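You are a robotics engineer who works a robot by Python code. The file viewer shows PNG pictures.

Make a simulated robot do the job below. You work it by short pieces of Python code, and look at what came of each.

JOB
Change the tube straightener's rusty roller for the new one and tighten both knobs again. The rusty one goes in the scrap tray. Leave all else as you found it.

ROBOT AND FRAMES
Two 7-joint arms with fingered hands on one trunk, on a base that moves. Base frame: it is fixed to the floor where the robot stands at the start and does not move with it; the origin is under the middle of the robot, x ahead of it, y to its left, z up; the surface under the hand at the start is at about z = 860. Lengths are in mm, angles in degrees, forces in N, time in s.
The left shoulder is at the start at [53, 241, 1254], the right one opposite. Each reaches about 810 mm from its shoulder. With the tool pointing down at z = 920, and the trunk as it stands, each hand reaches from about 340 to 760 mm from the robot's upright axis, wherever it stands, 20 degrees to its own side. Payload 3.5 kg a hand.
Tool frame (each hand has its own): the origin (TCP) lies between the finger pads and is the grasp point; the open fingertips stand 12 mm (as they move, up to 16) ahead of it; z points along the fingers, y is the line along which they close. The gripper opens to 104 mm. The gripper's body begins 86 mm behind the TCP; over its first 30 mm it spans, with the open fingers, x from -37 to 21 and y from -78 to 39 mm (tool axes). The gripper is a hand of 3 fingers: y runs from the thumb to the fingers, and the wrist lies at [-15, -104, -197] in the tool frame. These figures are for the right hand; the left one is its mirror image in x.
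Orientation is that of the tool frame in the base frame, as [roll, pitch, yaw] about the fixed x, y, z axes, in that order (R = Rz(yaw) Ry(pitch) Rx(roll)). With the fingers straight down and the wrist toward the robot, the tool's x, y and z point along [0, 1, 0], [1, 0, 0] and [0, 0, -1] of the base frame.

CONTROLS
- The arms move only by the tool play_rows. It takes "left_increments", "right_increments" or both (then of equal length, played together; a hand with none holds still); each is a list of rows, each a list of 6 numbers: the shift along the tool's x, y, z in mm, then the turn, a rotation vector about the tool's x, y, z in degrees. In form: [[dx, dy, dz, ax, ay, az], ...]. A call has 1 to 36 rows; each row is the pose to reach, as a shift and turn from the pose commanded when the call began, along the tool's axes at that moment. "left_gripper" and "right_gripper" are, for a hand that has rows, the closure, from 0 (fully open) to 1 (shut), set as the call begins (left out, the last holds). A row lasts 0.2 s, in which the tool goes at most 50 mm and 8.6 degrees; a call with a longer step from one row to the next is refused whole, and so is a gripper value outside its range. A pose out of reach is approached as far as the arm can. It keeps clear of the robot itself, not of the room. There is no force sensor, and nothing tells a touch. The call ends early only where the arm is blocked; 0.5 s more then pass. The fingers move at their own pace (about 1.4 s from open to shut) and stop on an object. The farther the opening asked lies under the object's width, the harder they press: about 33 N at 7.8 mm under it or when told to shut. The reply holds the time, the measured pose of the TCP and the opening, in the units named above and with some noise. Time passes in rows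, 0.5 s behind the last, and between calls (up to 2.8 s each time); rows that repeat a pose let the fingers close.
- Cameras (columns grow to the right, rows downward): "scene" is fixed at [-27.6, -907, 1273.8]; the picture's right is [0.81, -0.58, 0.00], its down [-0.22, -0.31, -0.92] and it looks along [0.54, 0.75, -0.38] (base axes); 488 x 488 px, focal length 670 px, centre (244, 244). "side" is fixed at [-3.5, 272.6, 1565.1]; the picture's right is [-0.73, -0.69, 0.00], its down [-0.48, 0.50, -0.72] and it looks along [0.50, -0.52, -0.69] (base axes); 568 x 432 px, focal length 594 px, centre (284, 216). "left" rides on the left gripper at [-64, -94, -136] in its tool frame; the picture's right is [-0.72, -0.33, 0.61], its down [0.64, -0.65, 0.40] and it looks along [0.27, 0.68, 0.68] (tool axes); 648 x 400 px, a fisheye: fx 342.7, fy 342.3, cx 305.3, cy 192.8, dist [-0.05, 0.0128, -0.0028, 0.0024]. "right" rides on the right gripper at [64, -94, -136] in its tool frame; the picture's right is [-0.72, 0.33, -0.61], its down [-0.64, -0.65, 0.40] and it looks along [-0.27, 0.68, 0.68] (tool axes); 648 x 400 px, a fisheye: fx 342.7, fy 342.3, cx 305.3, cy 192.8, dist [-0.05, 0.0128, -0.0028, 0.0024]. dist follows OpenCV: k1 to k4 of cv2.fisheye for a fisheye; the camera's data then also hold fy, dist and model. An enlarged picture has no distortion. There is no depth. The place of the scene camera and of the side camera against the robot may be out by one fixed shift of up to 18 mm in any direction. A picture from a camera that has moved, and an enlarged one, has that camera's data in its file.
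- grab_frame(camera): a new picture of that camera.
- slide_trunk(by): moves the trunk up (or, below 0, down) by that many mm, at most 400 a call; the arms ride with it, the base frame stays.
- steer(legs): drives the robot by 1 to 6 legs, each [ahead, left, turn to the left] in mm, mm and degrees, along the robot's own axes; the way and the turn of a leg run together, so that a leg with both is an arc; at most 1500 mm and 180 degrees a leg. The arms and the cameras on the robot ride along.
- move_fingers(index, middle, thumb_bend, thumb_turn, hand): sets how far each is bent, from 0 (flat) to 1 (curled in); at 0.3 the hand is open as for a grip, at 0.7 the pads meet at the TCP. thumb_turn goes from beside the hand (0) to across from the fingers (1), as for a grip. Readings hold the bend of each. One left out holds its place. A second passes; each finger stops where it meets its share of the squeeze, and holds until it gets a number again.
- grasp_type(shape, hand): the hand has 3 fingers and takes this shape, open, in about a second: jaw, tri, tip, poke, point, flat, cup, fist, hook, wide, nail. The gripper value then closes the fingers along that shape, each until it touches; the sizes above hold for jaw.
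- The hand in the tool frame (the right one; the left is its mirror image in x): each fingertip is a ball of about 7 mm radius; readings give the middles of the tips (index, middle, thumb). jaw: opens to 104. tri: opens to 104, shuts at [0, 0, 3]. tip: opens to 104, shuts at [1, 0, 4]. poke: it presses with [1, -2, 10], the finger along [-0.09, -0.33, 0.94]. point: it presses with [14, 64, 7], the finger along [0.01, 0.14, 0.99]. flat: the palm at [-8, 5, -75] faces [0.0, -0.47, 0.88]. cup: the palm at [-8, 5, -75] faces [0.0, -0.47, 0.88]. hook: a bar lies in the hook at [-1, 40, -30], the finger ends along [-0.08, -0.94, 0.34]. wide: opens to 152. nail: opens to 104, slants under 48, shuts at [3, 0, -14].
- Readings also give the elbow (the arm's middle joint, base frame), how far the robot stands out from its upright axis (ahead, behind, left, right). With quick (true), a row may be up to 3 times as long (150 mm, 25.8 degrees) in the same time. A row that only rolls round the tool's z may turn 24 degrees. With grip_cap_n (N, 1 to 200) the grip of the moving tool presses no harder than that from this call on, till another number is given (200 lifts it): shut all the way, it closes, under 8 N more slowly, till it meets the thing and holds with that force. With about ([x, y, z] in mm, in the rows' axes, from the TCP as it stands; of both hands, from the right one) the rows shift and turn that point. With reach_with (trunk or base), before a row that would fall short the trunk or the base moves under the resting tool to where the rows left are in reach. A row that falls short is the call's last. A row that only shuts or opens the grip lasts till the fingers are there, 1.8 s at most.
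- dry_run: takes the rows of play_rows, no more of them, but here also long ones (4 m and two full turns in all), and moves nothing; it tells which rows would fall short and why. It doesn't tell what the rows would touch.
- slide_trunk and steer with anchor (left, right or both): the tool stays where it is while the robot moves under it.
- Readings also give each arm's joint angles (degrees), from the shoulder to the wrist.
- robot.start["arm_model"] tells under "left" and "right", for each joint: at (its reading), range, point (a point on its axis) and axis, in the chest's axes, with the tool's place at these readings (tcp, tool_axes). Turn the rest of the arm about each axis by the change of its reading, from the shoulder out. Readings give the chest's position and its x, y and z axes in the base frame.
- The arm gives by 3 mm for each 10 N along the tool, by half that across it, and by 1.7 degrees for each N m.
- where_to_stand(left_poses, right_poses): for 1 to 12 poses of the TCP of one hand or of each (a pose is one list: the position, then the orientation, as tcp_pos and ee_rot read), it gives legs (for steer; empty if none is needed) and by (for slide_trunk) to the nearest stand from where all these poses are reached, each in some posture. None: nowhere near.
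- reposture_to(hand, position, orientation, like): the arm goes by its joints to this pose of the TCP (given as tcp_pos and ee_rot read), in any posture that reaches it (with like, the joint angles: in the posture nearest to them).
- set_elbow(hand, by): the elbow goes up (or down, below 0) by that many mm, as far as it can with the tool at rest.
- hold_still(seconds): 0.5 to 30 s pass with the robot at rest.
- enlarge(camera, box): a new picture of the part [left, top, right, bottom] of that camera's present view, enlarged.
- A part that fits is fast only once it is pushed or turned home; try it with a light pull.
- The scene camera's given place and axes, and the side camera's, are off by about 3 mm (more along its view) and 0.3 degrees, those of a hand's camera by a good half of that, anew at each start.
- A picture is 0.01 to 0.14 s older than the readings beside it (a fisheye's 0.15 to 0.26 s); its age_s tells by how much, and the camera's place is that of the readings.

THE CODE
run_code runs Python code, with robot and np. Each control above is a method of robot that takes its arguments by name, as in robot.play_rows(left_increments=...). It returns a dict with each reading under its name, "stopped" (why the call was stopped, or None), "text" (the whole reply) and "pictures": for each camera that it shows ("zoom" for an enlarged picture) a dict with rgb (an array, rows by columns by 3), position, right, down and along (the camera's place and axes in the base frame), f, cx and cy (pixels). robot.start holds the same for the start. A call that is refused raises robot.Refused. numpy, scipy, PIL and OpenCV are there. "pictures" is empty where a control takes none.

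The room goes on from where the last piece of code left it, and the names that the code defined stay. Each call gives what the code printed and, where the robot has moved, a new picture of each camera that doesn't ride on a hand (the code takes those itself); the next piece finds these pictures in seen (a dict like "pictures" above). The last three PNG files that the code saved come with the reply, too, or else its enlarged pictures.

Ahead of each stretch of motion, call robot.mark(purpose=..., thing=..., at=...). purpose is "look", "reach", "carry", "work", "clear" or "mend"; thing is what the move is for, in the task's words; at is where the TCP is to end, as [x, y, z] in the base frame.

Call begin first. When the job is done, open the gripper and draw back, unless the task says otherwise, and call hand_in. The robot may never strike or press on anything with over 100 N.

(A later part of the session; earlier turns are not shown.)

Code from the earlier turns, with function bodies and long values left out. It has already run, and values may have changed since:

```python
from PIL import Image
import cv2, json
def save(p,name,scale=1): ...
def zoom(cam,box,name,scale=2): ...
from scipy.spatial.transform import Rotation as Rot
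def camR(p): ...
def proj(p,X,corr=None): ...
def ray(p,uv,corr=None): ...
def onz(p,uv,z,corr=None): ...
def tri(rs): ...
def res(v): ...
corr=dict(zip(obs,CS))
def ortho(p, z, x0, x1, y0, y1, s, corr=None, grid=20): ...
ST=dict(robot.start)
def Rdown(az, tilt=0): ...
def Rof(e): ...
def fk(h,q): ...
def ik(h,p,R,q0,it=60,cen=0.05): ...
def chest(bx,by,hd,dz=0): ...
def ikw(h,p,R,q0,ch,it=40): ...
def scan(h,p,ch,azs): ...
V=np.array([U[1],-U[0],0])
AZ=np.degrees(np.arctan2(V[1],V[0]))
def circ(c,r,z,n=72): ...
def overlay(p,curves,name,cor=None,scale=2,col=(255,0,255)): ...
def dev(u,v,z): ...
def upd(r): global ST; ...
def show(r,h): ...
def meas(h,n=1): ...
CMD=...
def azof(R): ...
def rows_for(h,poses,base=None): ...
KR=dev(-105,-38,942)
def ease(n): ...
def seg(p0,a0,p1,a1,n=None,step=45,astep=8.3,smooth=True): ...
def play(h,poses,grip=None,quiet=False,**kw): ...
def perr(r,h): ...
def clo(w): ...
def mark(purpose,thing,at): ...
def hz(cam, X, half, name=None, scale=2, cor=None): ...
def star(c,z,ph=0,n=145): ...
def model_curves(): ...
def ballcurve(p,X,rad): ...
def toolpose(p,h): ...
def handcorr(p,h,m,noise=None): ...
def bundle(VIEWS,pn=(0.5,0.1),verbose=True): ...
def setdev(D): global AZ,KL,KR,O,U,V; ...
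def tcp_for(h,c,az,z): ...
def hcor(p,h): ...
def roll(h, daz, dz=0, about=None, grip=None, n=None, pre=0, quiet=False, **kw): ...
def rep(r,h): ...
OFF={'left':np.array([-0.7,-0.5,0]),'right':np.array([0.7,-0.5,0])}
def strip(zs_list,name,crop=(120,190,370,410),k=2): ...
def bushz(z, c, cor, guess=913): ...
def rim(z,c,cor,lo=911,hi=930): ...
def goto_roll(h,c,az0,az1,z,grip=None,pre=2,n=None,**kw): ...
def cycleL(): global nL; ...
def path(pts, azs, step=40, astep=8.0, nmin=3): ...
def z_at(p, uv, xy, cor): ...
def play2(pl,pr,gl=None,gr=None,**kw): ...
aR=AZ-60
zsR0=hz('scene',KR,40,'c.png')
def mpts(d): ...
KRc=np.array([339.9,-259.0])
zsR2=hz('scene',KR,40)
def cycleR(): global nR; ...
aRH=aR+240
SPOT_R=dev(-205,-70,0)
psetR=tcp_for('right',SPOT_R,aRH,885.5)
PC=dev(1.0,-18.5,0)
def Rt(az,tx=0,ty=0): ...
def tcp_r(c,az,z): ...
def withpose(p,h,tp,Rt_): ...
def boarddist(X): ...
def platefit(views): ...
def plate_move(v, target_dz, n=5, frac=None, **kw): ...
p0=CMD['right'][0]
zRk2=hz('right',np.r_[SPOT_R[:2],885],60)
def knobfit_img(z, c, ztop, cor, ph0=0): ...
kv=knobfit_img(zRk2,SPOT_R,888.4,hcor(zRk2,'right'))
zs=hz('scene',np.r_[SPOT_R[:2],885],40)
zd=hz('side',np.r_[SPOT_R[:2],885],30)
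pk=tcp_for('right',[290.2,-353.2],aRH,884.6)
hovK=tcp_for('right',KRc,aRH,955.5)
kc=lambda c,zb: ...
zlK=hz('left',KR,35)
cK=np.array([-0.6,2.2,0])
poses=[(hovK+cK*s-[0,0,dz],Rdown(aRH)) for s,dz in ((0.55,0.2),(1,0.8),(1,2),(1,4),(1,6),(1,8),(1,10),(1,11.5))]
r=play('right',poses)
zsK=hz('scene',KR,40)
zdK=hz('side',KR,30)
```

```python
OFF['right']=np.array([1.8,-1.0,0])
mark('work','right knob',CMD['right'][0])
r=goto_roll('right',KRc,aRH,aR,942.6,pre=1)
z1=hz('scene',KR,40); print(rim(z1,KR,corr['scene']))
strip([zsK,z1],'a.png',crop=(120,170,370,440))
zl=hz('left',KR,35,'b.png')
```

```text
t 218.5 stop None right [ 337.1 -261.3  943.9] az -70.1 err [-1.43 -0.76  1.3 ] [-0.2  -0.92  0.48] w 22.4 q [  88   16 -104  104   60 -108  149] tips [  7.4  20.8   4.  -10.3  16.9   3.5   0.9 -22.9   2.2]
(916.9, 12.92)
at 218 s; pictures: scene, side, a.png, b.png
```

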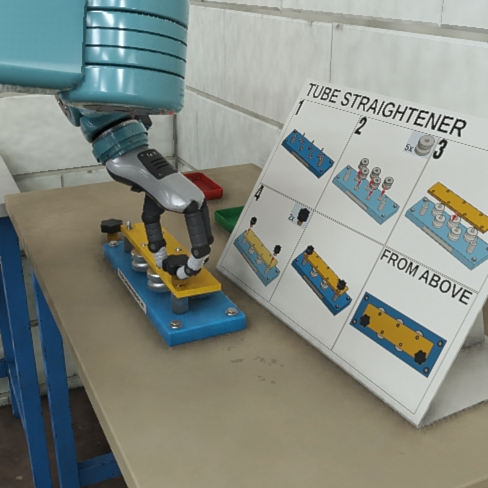

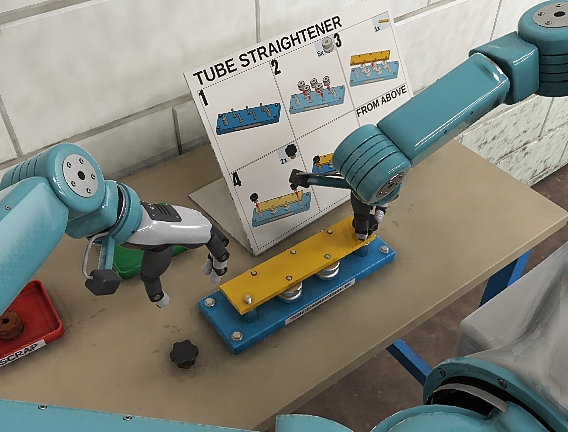

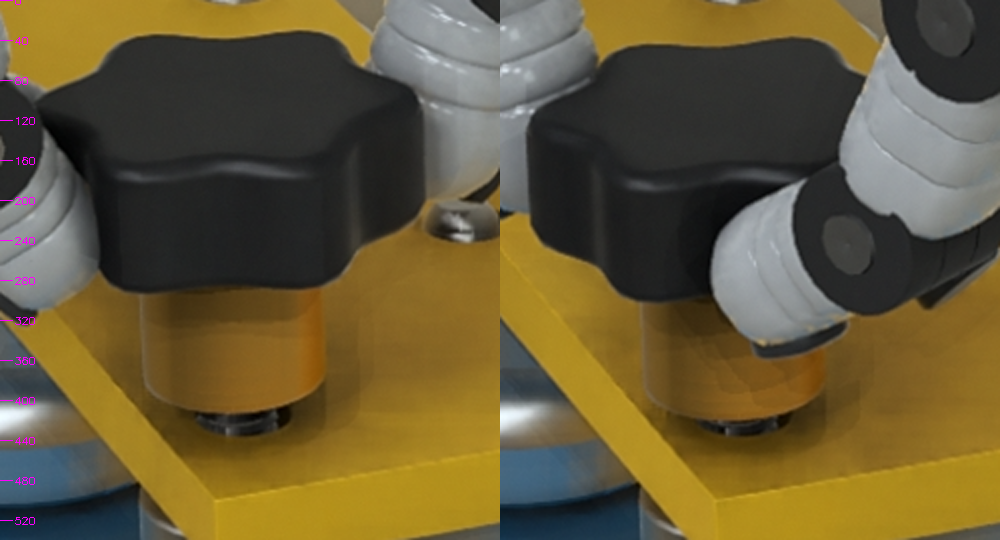

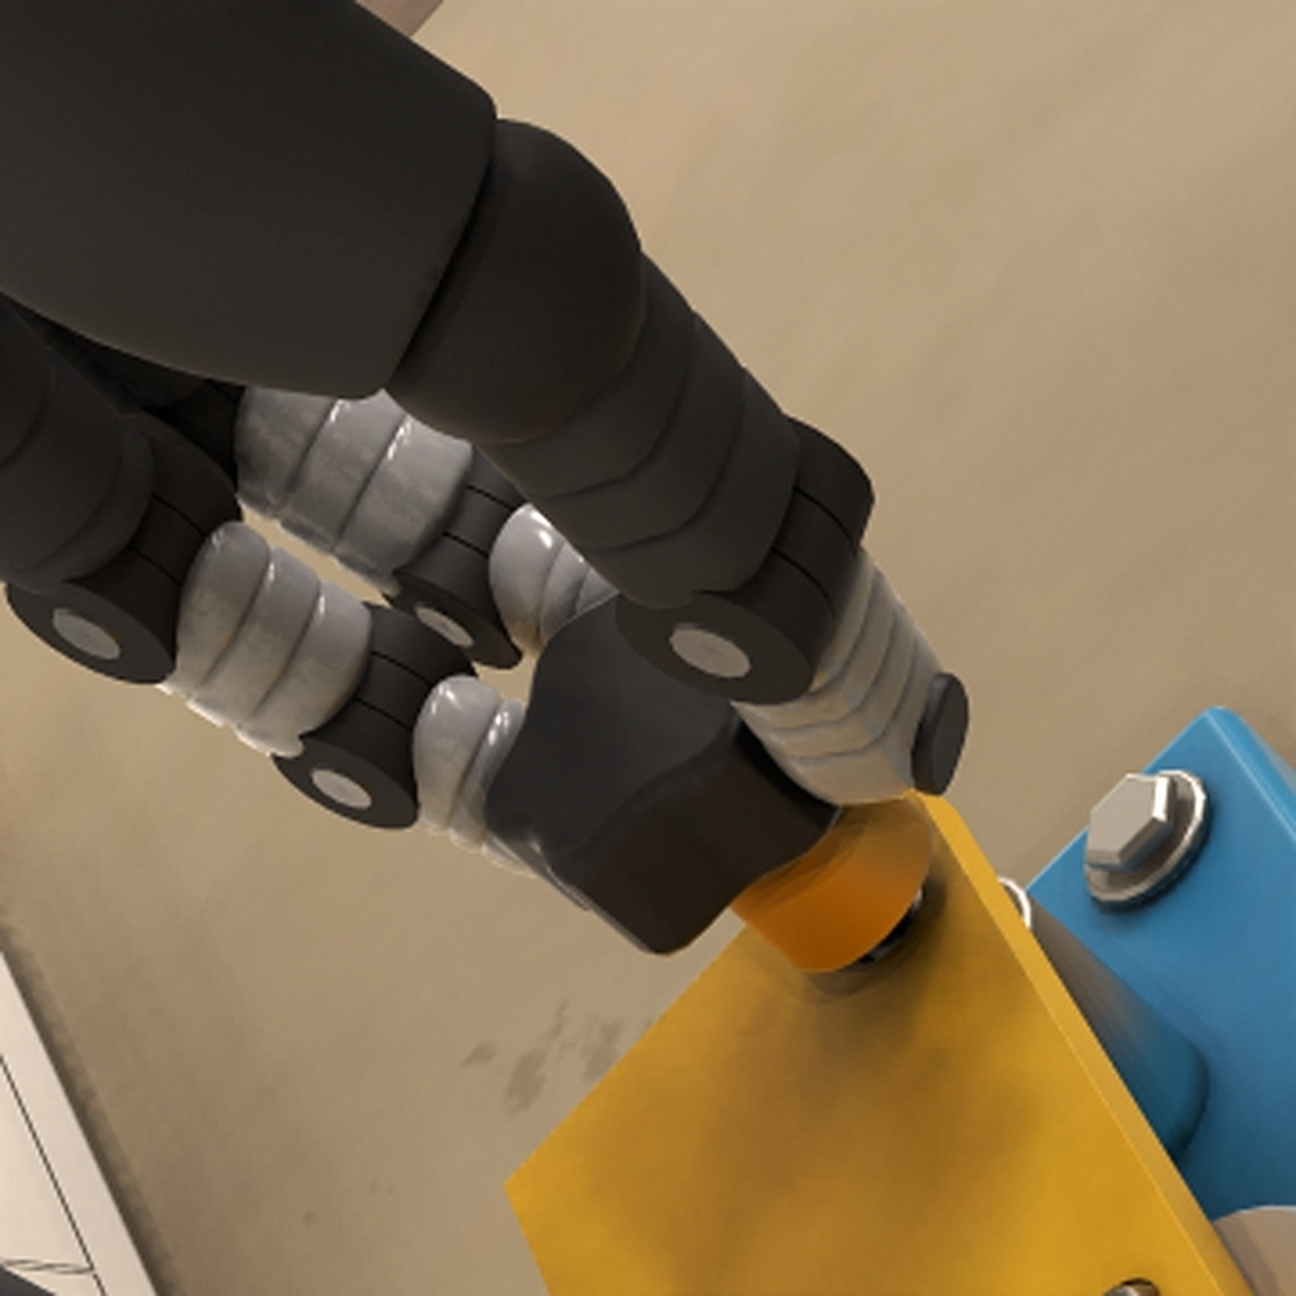

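```python
hR=916.9; SR=[z1]
def downR(A=240,grip=18):
    global hR
    goto_roll('right',KRc,aRnow[0],aRH,hR+26.4,grip=clo(48),pre=2)
    zo=hz('scene',KR,40)
    goto_roll('right',KRc,aRH,aRH-A,hR+26.4-A/288-0.3,grip=clo(grip),pre=3); aRnow[0]=aRH-A
    z=hz('scene',KR,40); SR.append(z)
    print('rim open',rim(zo,KR,corr['scene']),'after',rim(z,KR,corr['scene']))
    return zo,z
aRnow=[aR]
for i in range(4):
    zo,z=downR(); now=rim(z,KR,corr['scene'])[0]
    ok=abs(hR-now-0.83)<0.35; hR-=0.83
    if not ok or ST['stopped']: break
strip([SR[-2],zo,z],'a.png',crop=(120,190,370,440))
```

```text
t 223.2 stop None right [ 339.5 -257.2  943.6] az 169.7 err [ 0.25 -0.15  0.3 ] [-0.02 -0.1   0.29] w 48.3 q [  90   12 -105   60  121  -99 -133] tips [  6.1  32.1   3.6 -11.1  31.    2.7   0.  -31.8   2.9]
t 227.4 stop None right [ 338.4 -260.3  942.9] az -70.5 err [-0.13  0.24  0.73] [ 0.17 -0.47  0.09] w 23.2 q [  88   16 -104  103   61 -108  149] tips [  5.8  20.3   3.8 -10.4  16.3   3.7  -1.1 -21.3   3.1]
rim open (917.0, 13.01) after (916.1, 14.16)
t 232.2 stop None right [ 338.9 -256.2  942.5] az 169.7 err [-0.35  0.85  0.03] [0.12 0.08 0.29] w 47.6 q [  88   12 -103   59  119 -100 -133] tips [  6.2  31.5   4.5 -11.4  31.7   4.3   0.2 -32.6   2.8]
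t 236.4 stop None right [ 337.8 -260.8  942.8] az -70.4 err [-0.73 -0.26  1.46] [ 0.29 -0.22  0.19] w 23.7 q [  89   16 -105  103   61 -107  149] tips [  5.5  19.7   4.  -10.4  16.5   3.6  -1.  -22.5   3.5]
rim open (916.1, 14.19) after (915.3, 9.22)
t 241.4 stop None right [ 339.9 -258.8  941.9] az 169.5 err [ 0.65 -1.75  0.26] [ 0.08 -0.12  0.09] w 48.5 q [  89   12 -103   59  119 -100 -133] tips [  6.   31.9   4.1 -11.3  30.6   3.8   0.5 -31.8   3.4]
t 245.5 stop None right [ 338.6 -260.4  941.1] az -70.1 err [0.07 0.14 0.59] [-0.24 -0.51  0.49] w 22.6 q [  90   16 -107  103   62 -106  150] tips [  5.7  20.5   4.8 -10.9  16.5   3.1  -1.2 -23.2   2.9]
rim open (915.3, 9.41) after (914.5, 6.9)
t 250.2 stop None right [ 339.2 -257.1  941.9] az 169.3 err [-0.05 -0.05  1.09] [-0.06 -0.29 -0.11] w 47.2 q [  90   12 -105   60  120  -99 -133] tips [  5.6  32.5   3.7 -10.5  31.6   4.1   0.7 -32.    2.9]
t 254.5 stop None right [ 336.1 -260.   939.8] az -70.8 err [-2.43  0.54  0.12] [ 0.54 -0.02 -0.21] w 25.9 q [  90   16 -105  103   62 -107  150] tips [  5.3  21.8   2.8 -11.3  17.6   1.8   2.7 -22.2   2.3]
rim open (914.5, 7.26) after (922.9, 6.7)
at 255 s; pictures: scene, side, a.png
```

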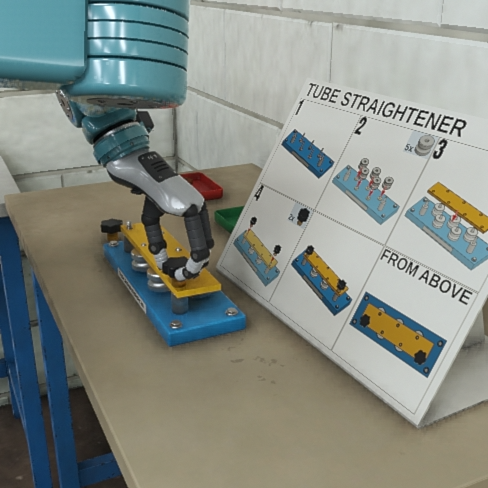

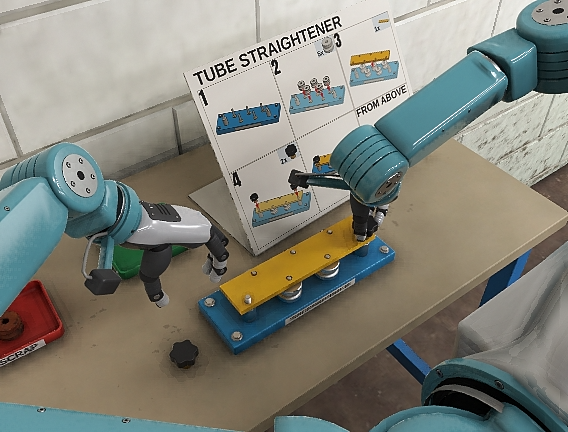

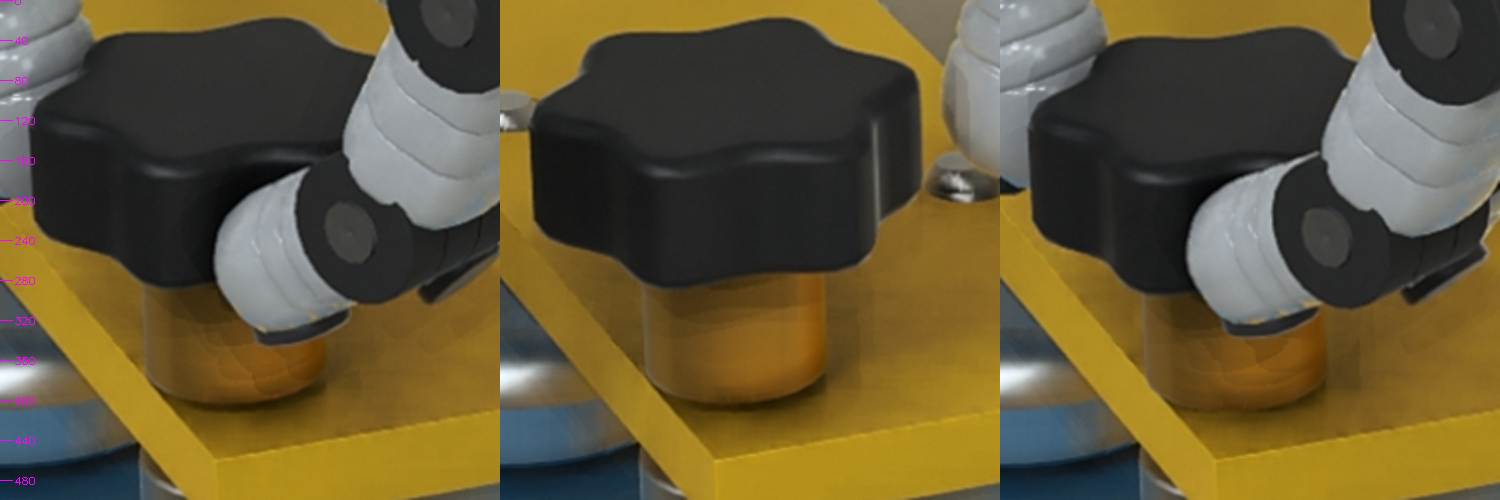

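```python
def rewarp(z,ref):
    s=ref['f']/z['f']; M=np.array([[s,0,ref['cx']-s*z['cx']+0.5*(s-1)],[0,s,ref['cy']-s*z['cy']+0.5*(s-1)]])
    q=dict(ref); q['rgb']=cv2.warpAffine(np.asarray(z['rgb']).astype(np.uint8),M,ref['rgb'].shape[1::-1],flags=cv2.INTER_CUBIC); return q
def cmp(zlist,c,name,zb=913.0,crop=(125,195,365,475),k=2.2):
    ims=[]
    for z in zlist:
        q=rewarp(z,zlist[0]); im=overlay(q,[circ(c,9,zb)[36:66],circ(c,19,zb+28.7)],None,corr['scene'],k)
        ims.append(im[int(crop[1]*k):int(crop[3]*k),int(crop[0]*k):int(crop[2]*k)])
    Image.fromarray(np.hstack(ims)).save(name)
cmp([zsR0,zsR2,z],KRc,'a.png')
zl=hz('left',KR,35,'b.png')
print(rim(z,KR,corr['scene'],hi=917))
```

```text
(913.8, 2.27)
at 255 s; pictures: a.png, b.png
```

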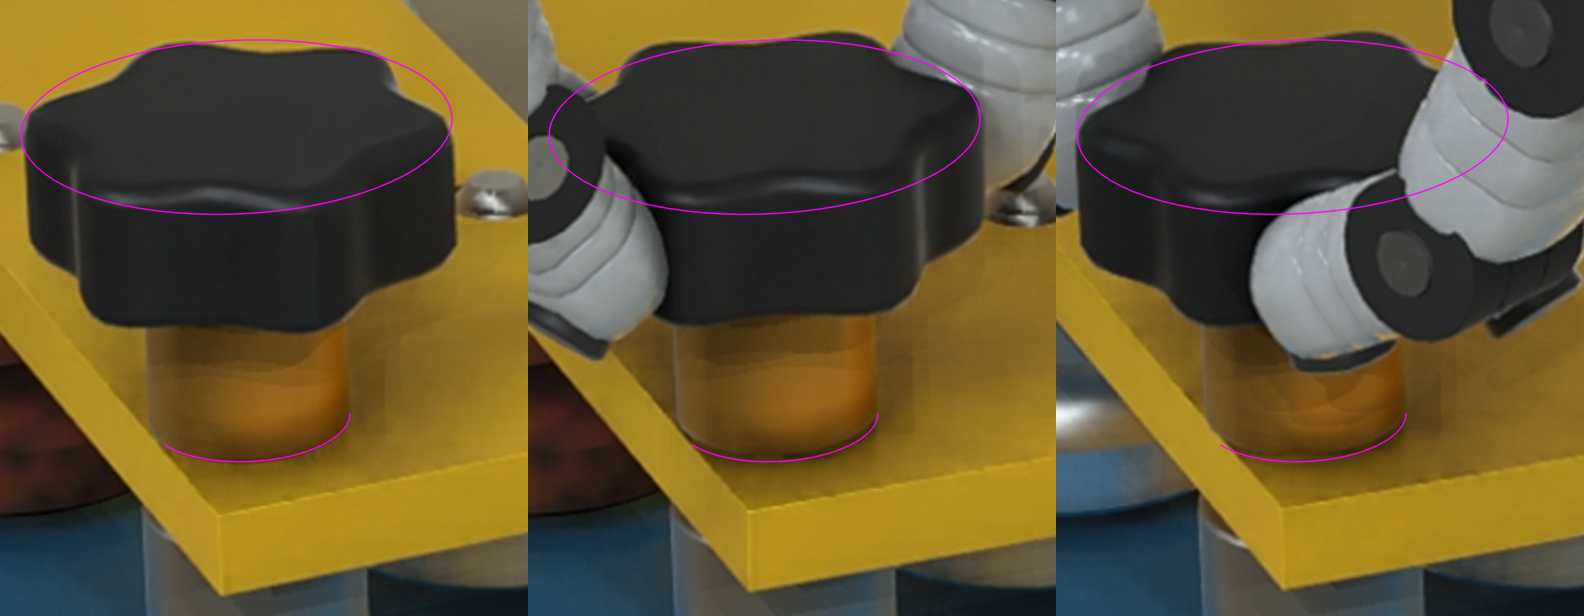

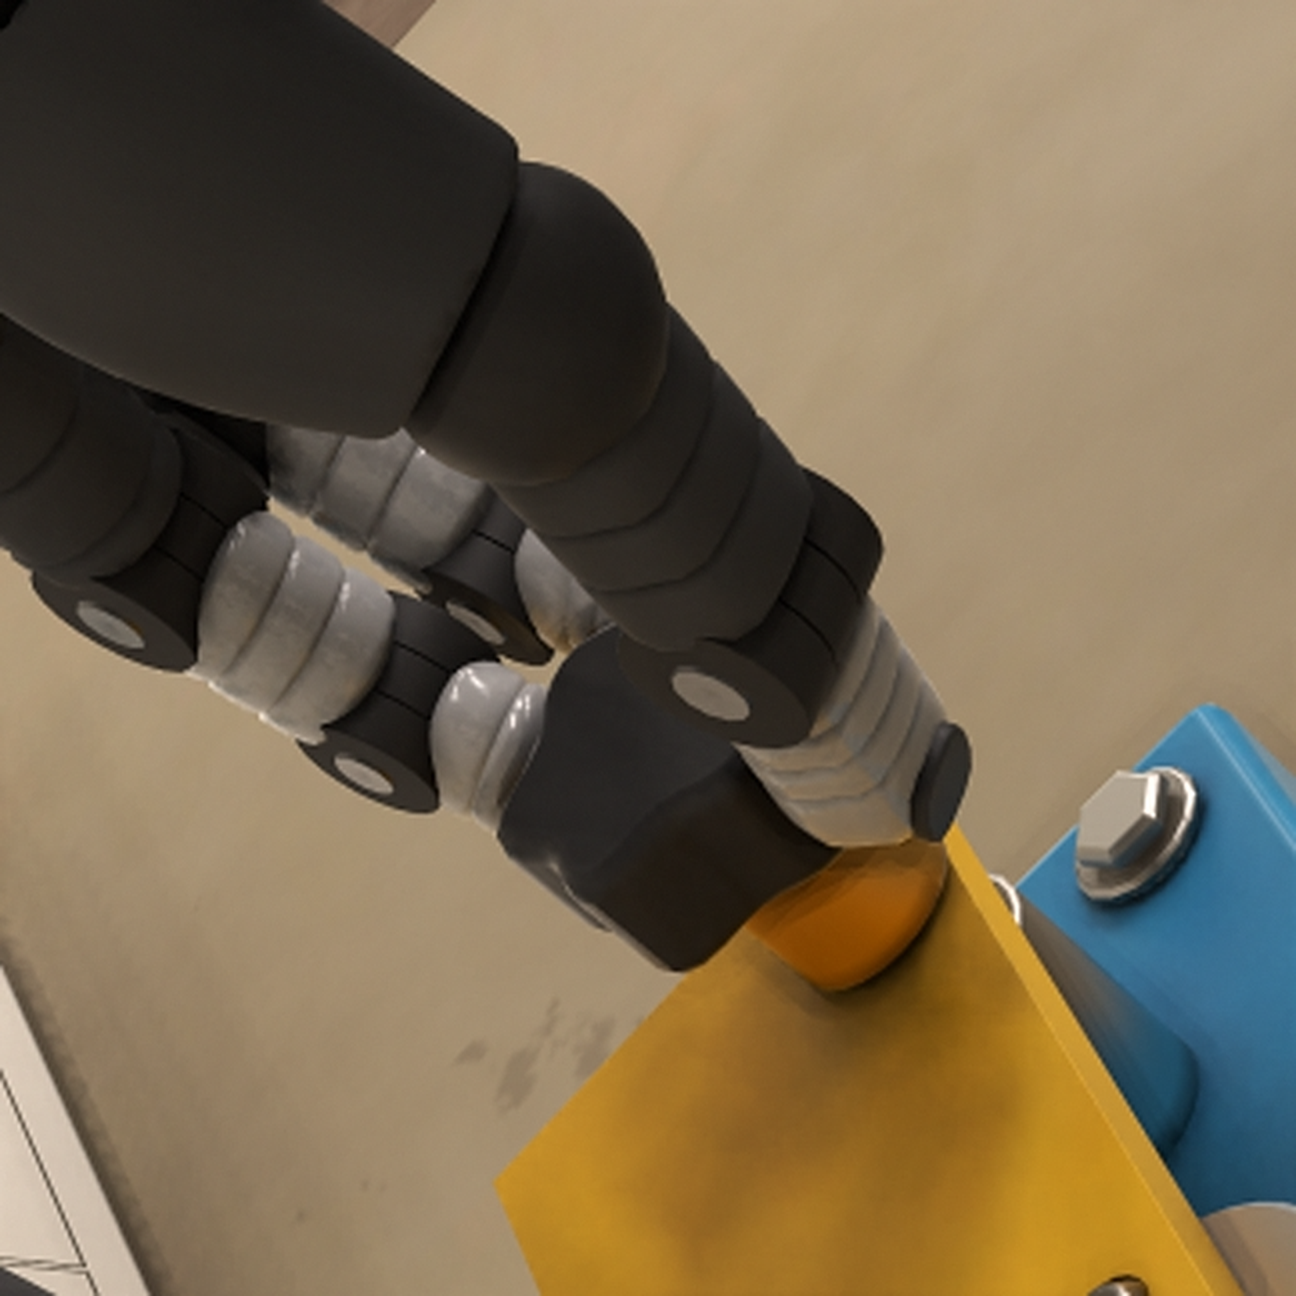

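```python
def steps_roll(h,c,sign,st,z,grip=None,**kw):
    p0,R0_=CMD[h]; ab=OFF[h]; A=float(sum(st)); ss=np.cumsum(st)/A
    d=R0_.T@(np.array([c[0],c[1],z])-(p0+R0_@ab))
    rows=[[float(d[0]*s),float(d[1]*s),float(d[2]*s),0.,0.,float(-sign*A*s)] for s in ss]
    args={h+'_increments':rows,'about':[float(x) for x in ab]}
    if grip is not None: args[h+'_gripper']=float(grip)
    r=upd(robot.play_rows(**args,**kw))
    R2=R0_@Rot.from_euler('z',-sign*A,degrees=True).as_matrix()
    CMD[h]=(np.array([c[0],c[1],z])-R2@ab,R2); rep(r,h); return r
goto_roll('right',KRc,aRnow[0],aRH,940.0,grip=clo(48),pre=2)
zo=hz('scene',KR,40); zro=hz('right',KR,60)
st=[0.5,1,1.5,7,15,23,23,23,23,23,20,15,12,10,8,8,7,6,4]; print(sum(st))
r=steps_roll('right',KRc,-1,st,939.0,grip=clo(10)); aRnow[0]=aRH-sum(st)
z=hz('scene',KR,40); SR.append(z)
cmp([zsR0,zo,z],KRc,'a.png')
zr=hz('right',KR,60)
Image.fromarray(np.hstack([overlay(q,[star(KRc,941.7,0)],None,hcor(q,'right'),1) for q in (zro,zr)])).save('b.png')
```

```text
t 259.1 stop None right [ 339.8 -256.4  941.4] az 169.5 err [0.55 0.65 1.4 ] [ 0.16 -0.23  0.09] w 48.6 q [  90   12 -106   60  121  -98 -134] tips [  5.9  31.5   3.8 -11.4  31.4   3.9  -0.5 -33.4   3.9]
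230.0
t 263.9 stop None right [ 336.8 -261.1  939.6] az -60.5 err [-2.02 -0.34  0.6 ] [0.22 0.01 0.09] w 22.5 q [  86   19 -102  107   54 -107  140] tips [  7.9  21.3   4.8 -10.2  16.3   3.3  -1.1 -21.9   2.1]
at 264 s; pictures: scene, side, a.png, b.png
```

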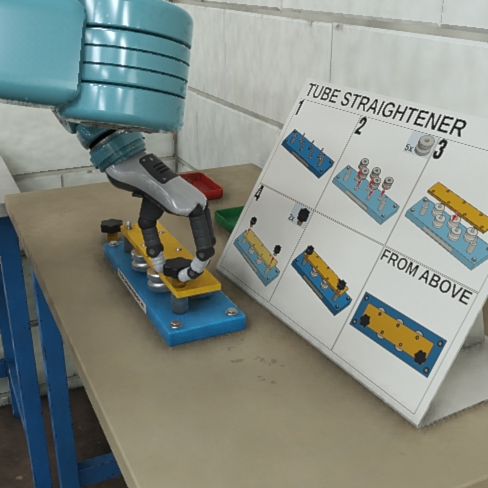

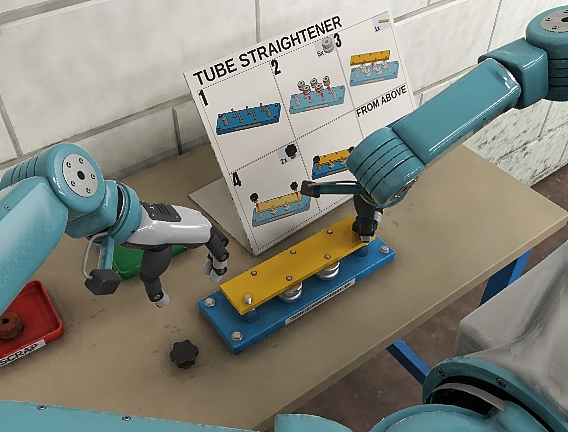

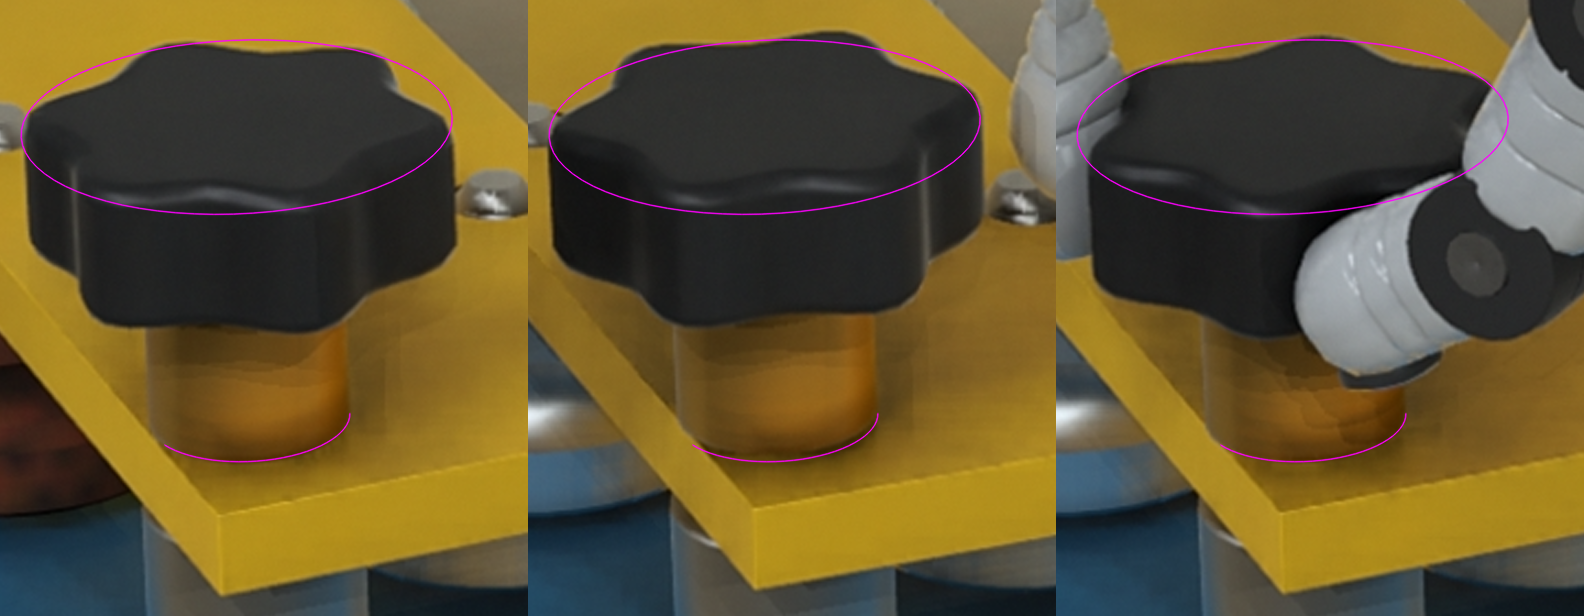

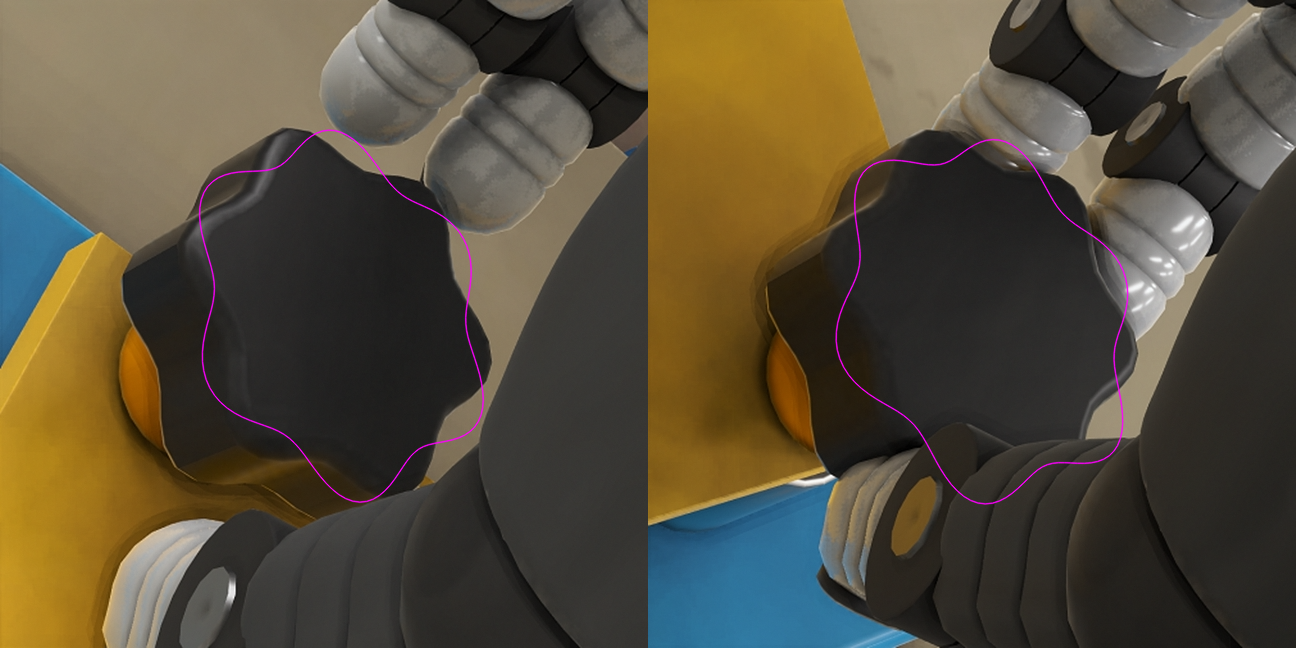

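```python
def knobphase(z,c,zb,cor):
    # lobe phase and height from the dark top outline in a hand picture (edge match)
    im=cv2.GaussianBlur(np.asarray(z['rgb']).astype(np.float32).mean(2),(0,0),1.5)
    dark=(im<70).astype(np.float32)
    def mask(v):
        m=np.zeros(dark.shape,np.uint8)
        for zz in np.linspace(zb+15.5,zb+28.7,8):
            uv=proj(z,star(v[:2],zz,v[2]),cor)-0.5; cv2.fillPoly(m,[(uv*16).astype(np.int32)],255,cv2.LINE_AA,4)
        return m.astype(np.float32)/255
    roi=cv2.dilate(mask([c[0],c[1],0]),np.ones((61,61)))>0
    from scipy.optimize import minimize
    best=None
    for ph in (-20,0,20):
        s=minimize(lambda v:((mask(v)-dark)**2)[roi].sum(),[c[0],c[1],ph],method='Nelder-Mead',options=dict(initial_simplex=np.array([[c[0],c[1],ph]])+np.vstack([np.zeros(3),np.diag([1.5,1.5,8])]),xatol=0.1,fatol=2))
        if best is None or s.fun<best.fun: best=s
    return best.x
zr_prev=zr; z_prev=z
t=robot.dry_run(right_increments=[[0,0,0,0,0,a] for a in (10,20,30,40)])['text'][:150]; print(t)
st=[3,6,7,7,6,4,2]
r=steps_roll('right',KRc,-1,st,938.9); aRnow[0]-=sum(st)
z=hz('scene',KR,40); zr=hz('right',KR,60)
cmp([zsR0,z_prev,z],KRc,'a.png')
Image.fromarray(np.hstack([overlay(q,[star(KRc,941.7,0)],None,hcor(q,'right'),1) for q in (zr_prev,zr)])).save('b.png')
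print([knobphase(q,KRc,913,hcor(q,'right')) for q in (zro,zr_prev,zr)])
```

```text
every row is in reach
right fingertips at the last pose, as now bent (base frame): [[343.0, -283.0, 935.0], [326.0, -274.0, 936.0], [342.0, -240.0, 93
t 265.7 stop None right [ 335.  -258.7  940. ] az -95.6 err [-3.01  1.12  1.1 ] [ 0.09 -0.11 -0.01] w 21.7 q [  89   11 -104   90   75 -111  166] tips [  6.5  20.9   3.9 -10.9  14.1   2.2   4.5 -21.8   3.2]
[array([ 340.26, -258.99,   17.97]), array([ 340.4 , -259.02,   27.26]), array([ 338.99, -257.07,   24.19])]
at 266 s; pictures: scene, side, a.png, b.png
```

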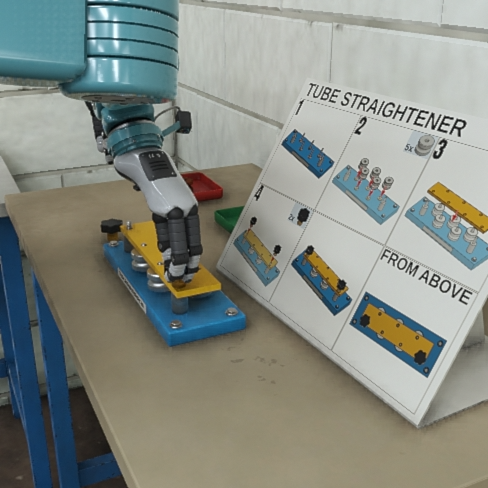

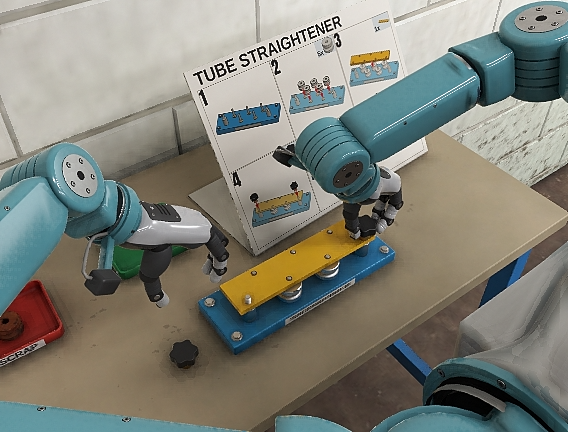

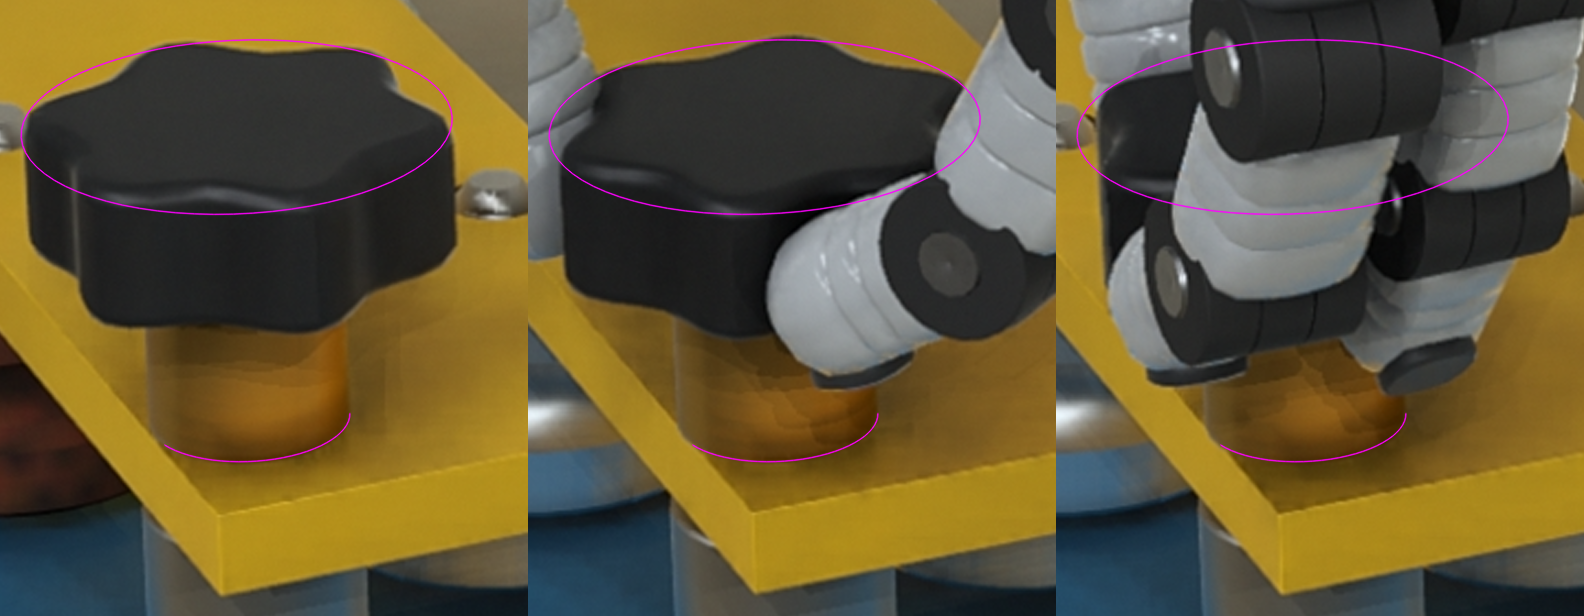

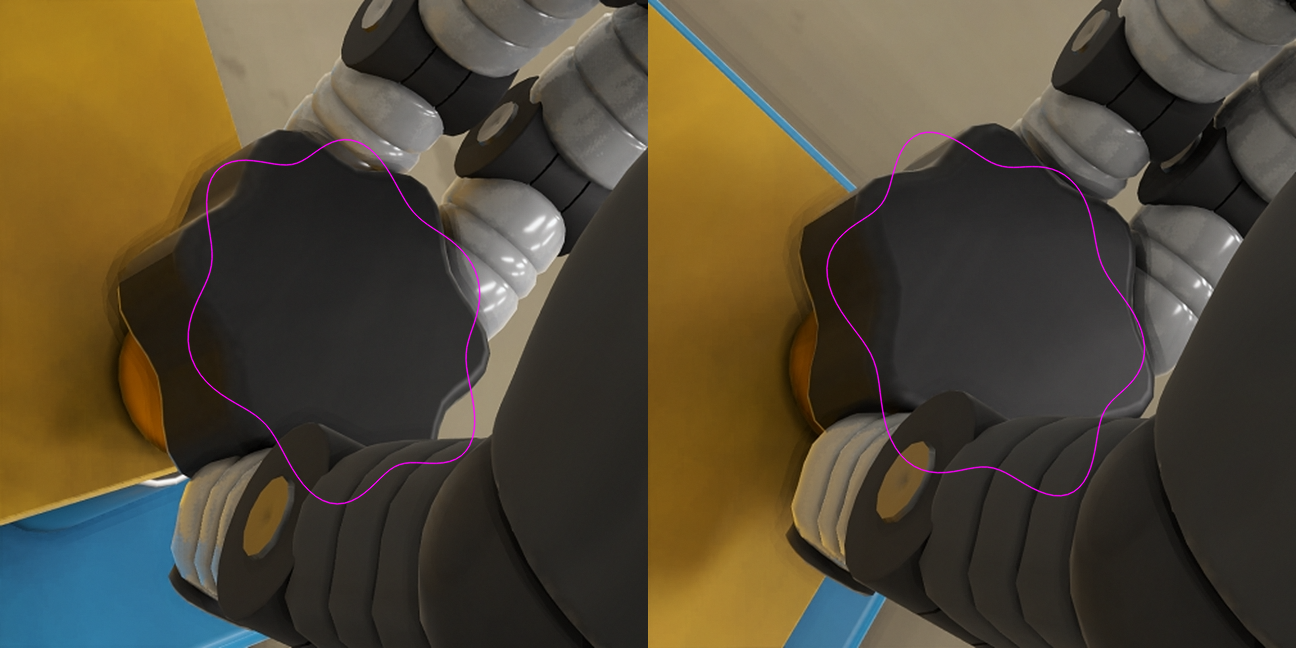

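```python
def edge_z(z,X,d,lo=-2,hi=2,ch=None):
    # height offset of the strongest brightness step across the line X..X+d
    im=np.asarray(z['rgb']).astype(np.float32); im=im.sum(2) if ch is None else im[...,ch]
    hs=np.arange(lo,hi,0.02); ts=np.linspace(0,1,40)[:,None]; v=[]
    for hh in hs:
        uv=proj(z,X+ts*d+[0,0,hh],corr['scene']).astype(np.float32)-0.5
        v.append(cv2.remap(im,uv[None,:,0],uv[None,:,1],cv2.INTER_CUBIC).mean())
    g=np.abs(np.gradient(cv2.GaussianBlur(np.array(v).reshape(-1,1),(1,0),0,sigmaY=5).ravel())); g=np.clip(g-0.4*g.max(),0,None)
    return round(float((g*hs).sum()/g.sum()),2)
for nm,q in (('found',zsR0),('off1',zsR2),('on5',zo),('on6',z_prev),('now',z)):
    print(nm,[edge_z(q,dev(-122,v_,904.9),6*V,ch=0) for v_ in (-45,-36,-20,-8)])
zl=hz('left',KR,30,'a.png'); zd=hz('side',KR,25); overlay(zd,[star(KRc,941.7,0)],'b.png',corr['side'])
```

```text
found [-0.06, -0.07, -0.04, -0.07]
off1 [0.21, -0.04, -0.43, -0.77]
on5 [0.3, 0.06, -0.33, -0.67]
on6 [0.0, -0.05, -0.11, -0.18]
now [-0.06, -0.07, -0.04, -0.06]
at 266 s; pictures: a.png, b.png
```

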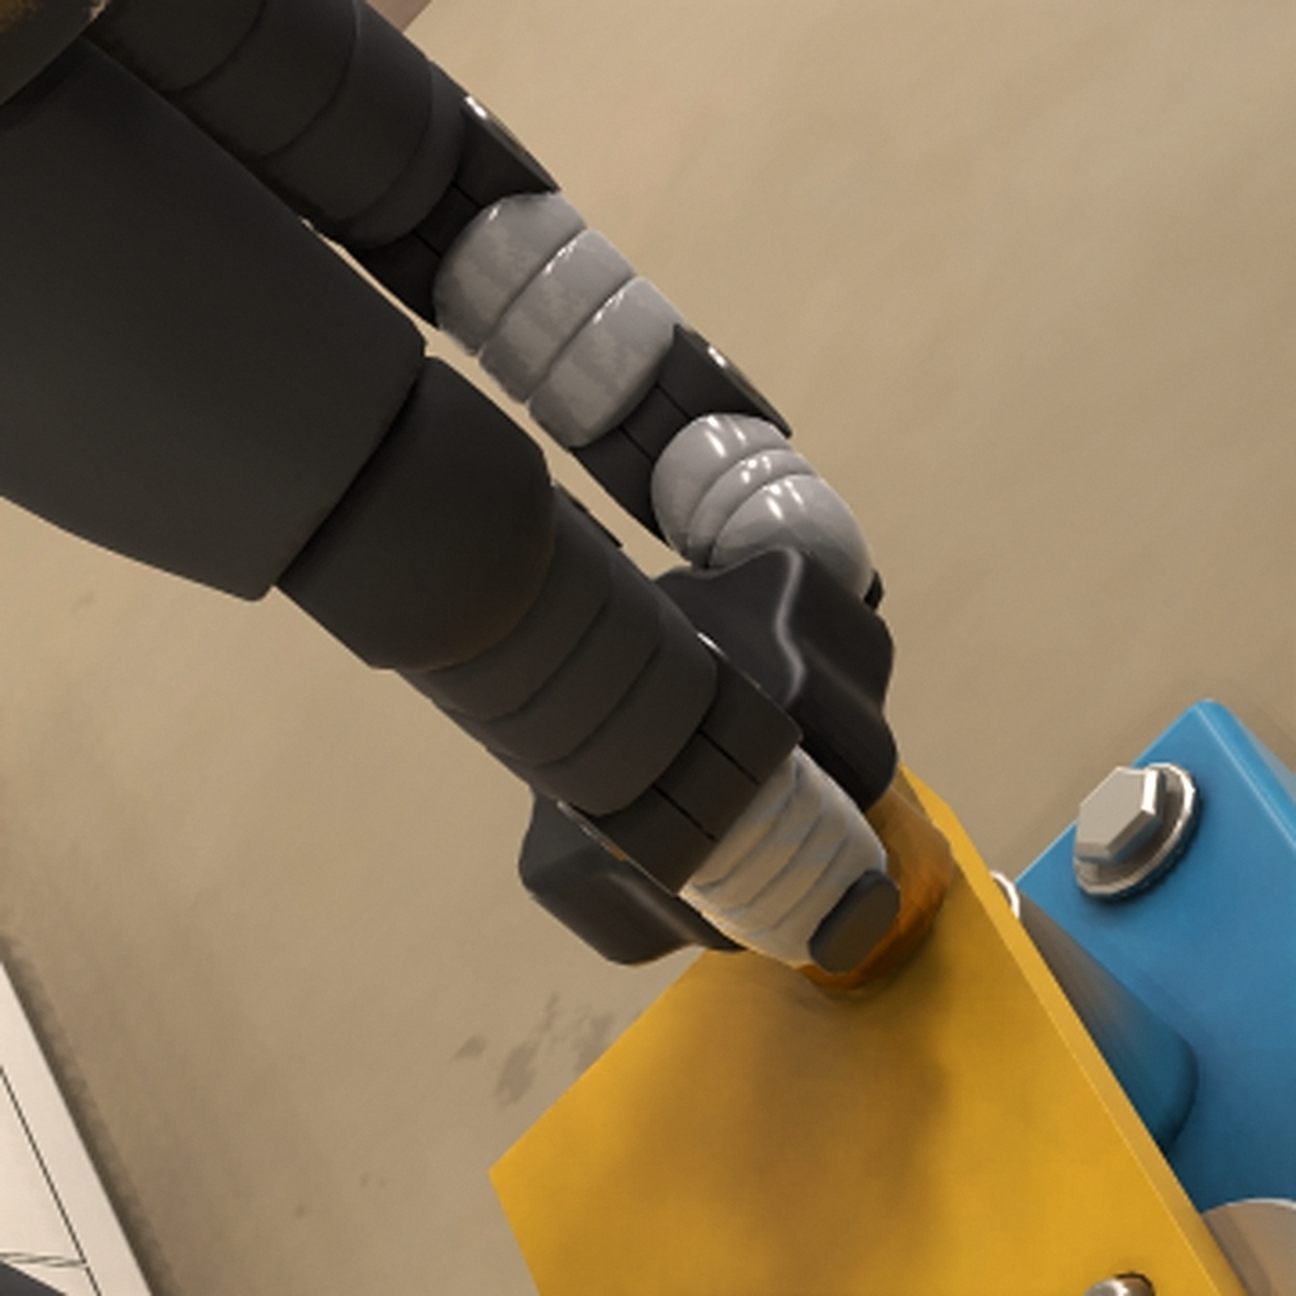

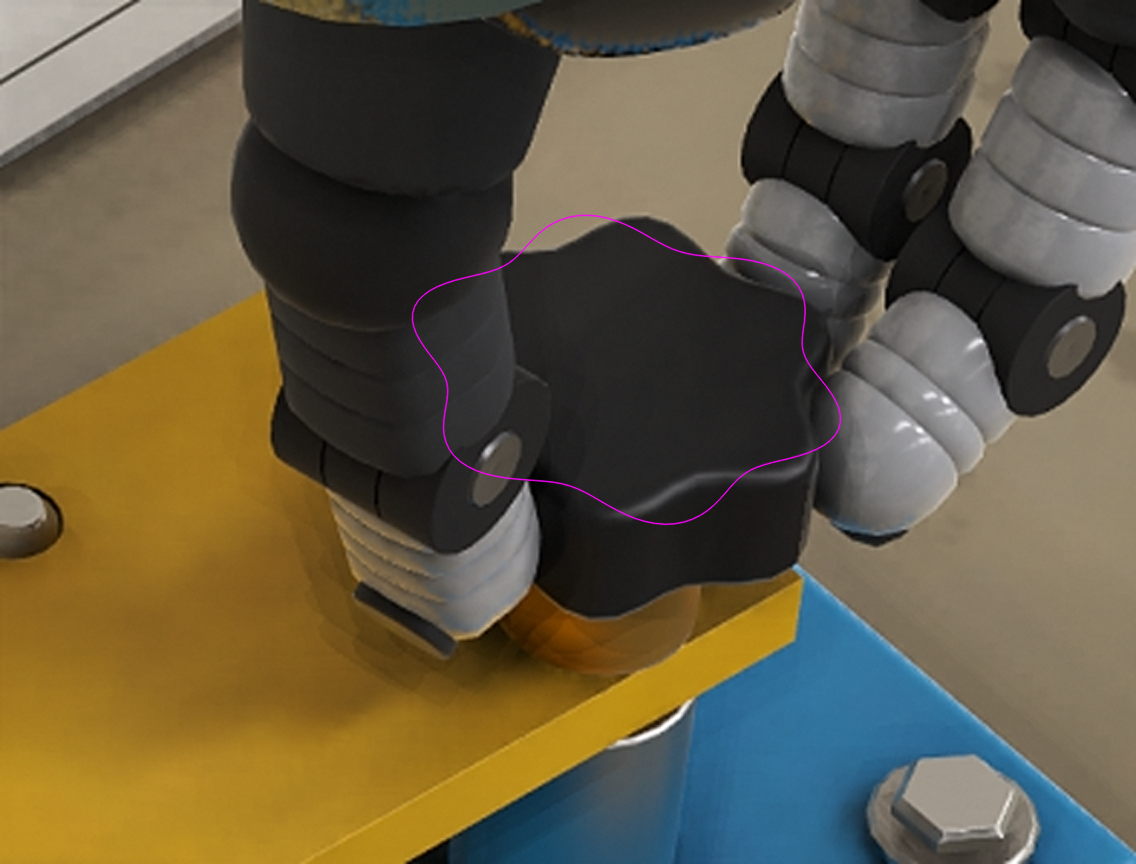

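```python
goto_roll('right',KRc,aRnow[0],25.0,939.3,grip=clo(48),pre=2); aRnow[0]=25.0
zo=hz('scene',KR,40); zro=hz('right',KR,60); zdo=hz('side',KR,25)
st=[0.3,0.5,0.7,3.5,6,7,7,7,5,3]
r=steps_roll('right',KRc,-1,st,939.1,grip=clo(10)); aRnow[0]-=sum(st)
z=hz('scene',KR,40); zr=hz('right',KR,60); zd=hz('side',KR,25)
cmp([zsR0,zo,z],KRc,'a.png')
Image.fromarray(np.hstack([overlay(q,[star(KRc,941.7,-15)],None,hcor(q,'right'),1) for q in (zro,zr)])).save('b.png')
Image.fromarray(np.hstack([overlay(q,[star(KRc,941.7,-15)],None,corr['side'],1.2) for q in (zdo,zd)])).save('c.png')
```

```text
t 268.2 stop None right [ 340.7 -260.4  940.2] az 25.2 err [-0.87 -0.19  0.9 ] [-0.27 -0.13  0.2 ] w 48.5 q [ 104   40 -126  119   40  -40   72] tips [  5.3  31.    3.7 -11.   31.1   3.6   0.2 -32.9   2.6]
t 270.5 stop None right [ 340.3 -258.6  940.2] az -14.6 err [-0.1  2.4  1.1] [ 0.29 -0.08  0.4 ] w 22.5 q [  96   32 -115  121   39  -76  108] tips [  2.6  20.7   3.7 -13.3  17.    3.2  -2.  -22.2   2.5]
at 271 s; pictures: scene, side, a.png, b.png, c.png
```

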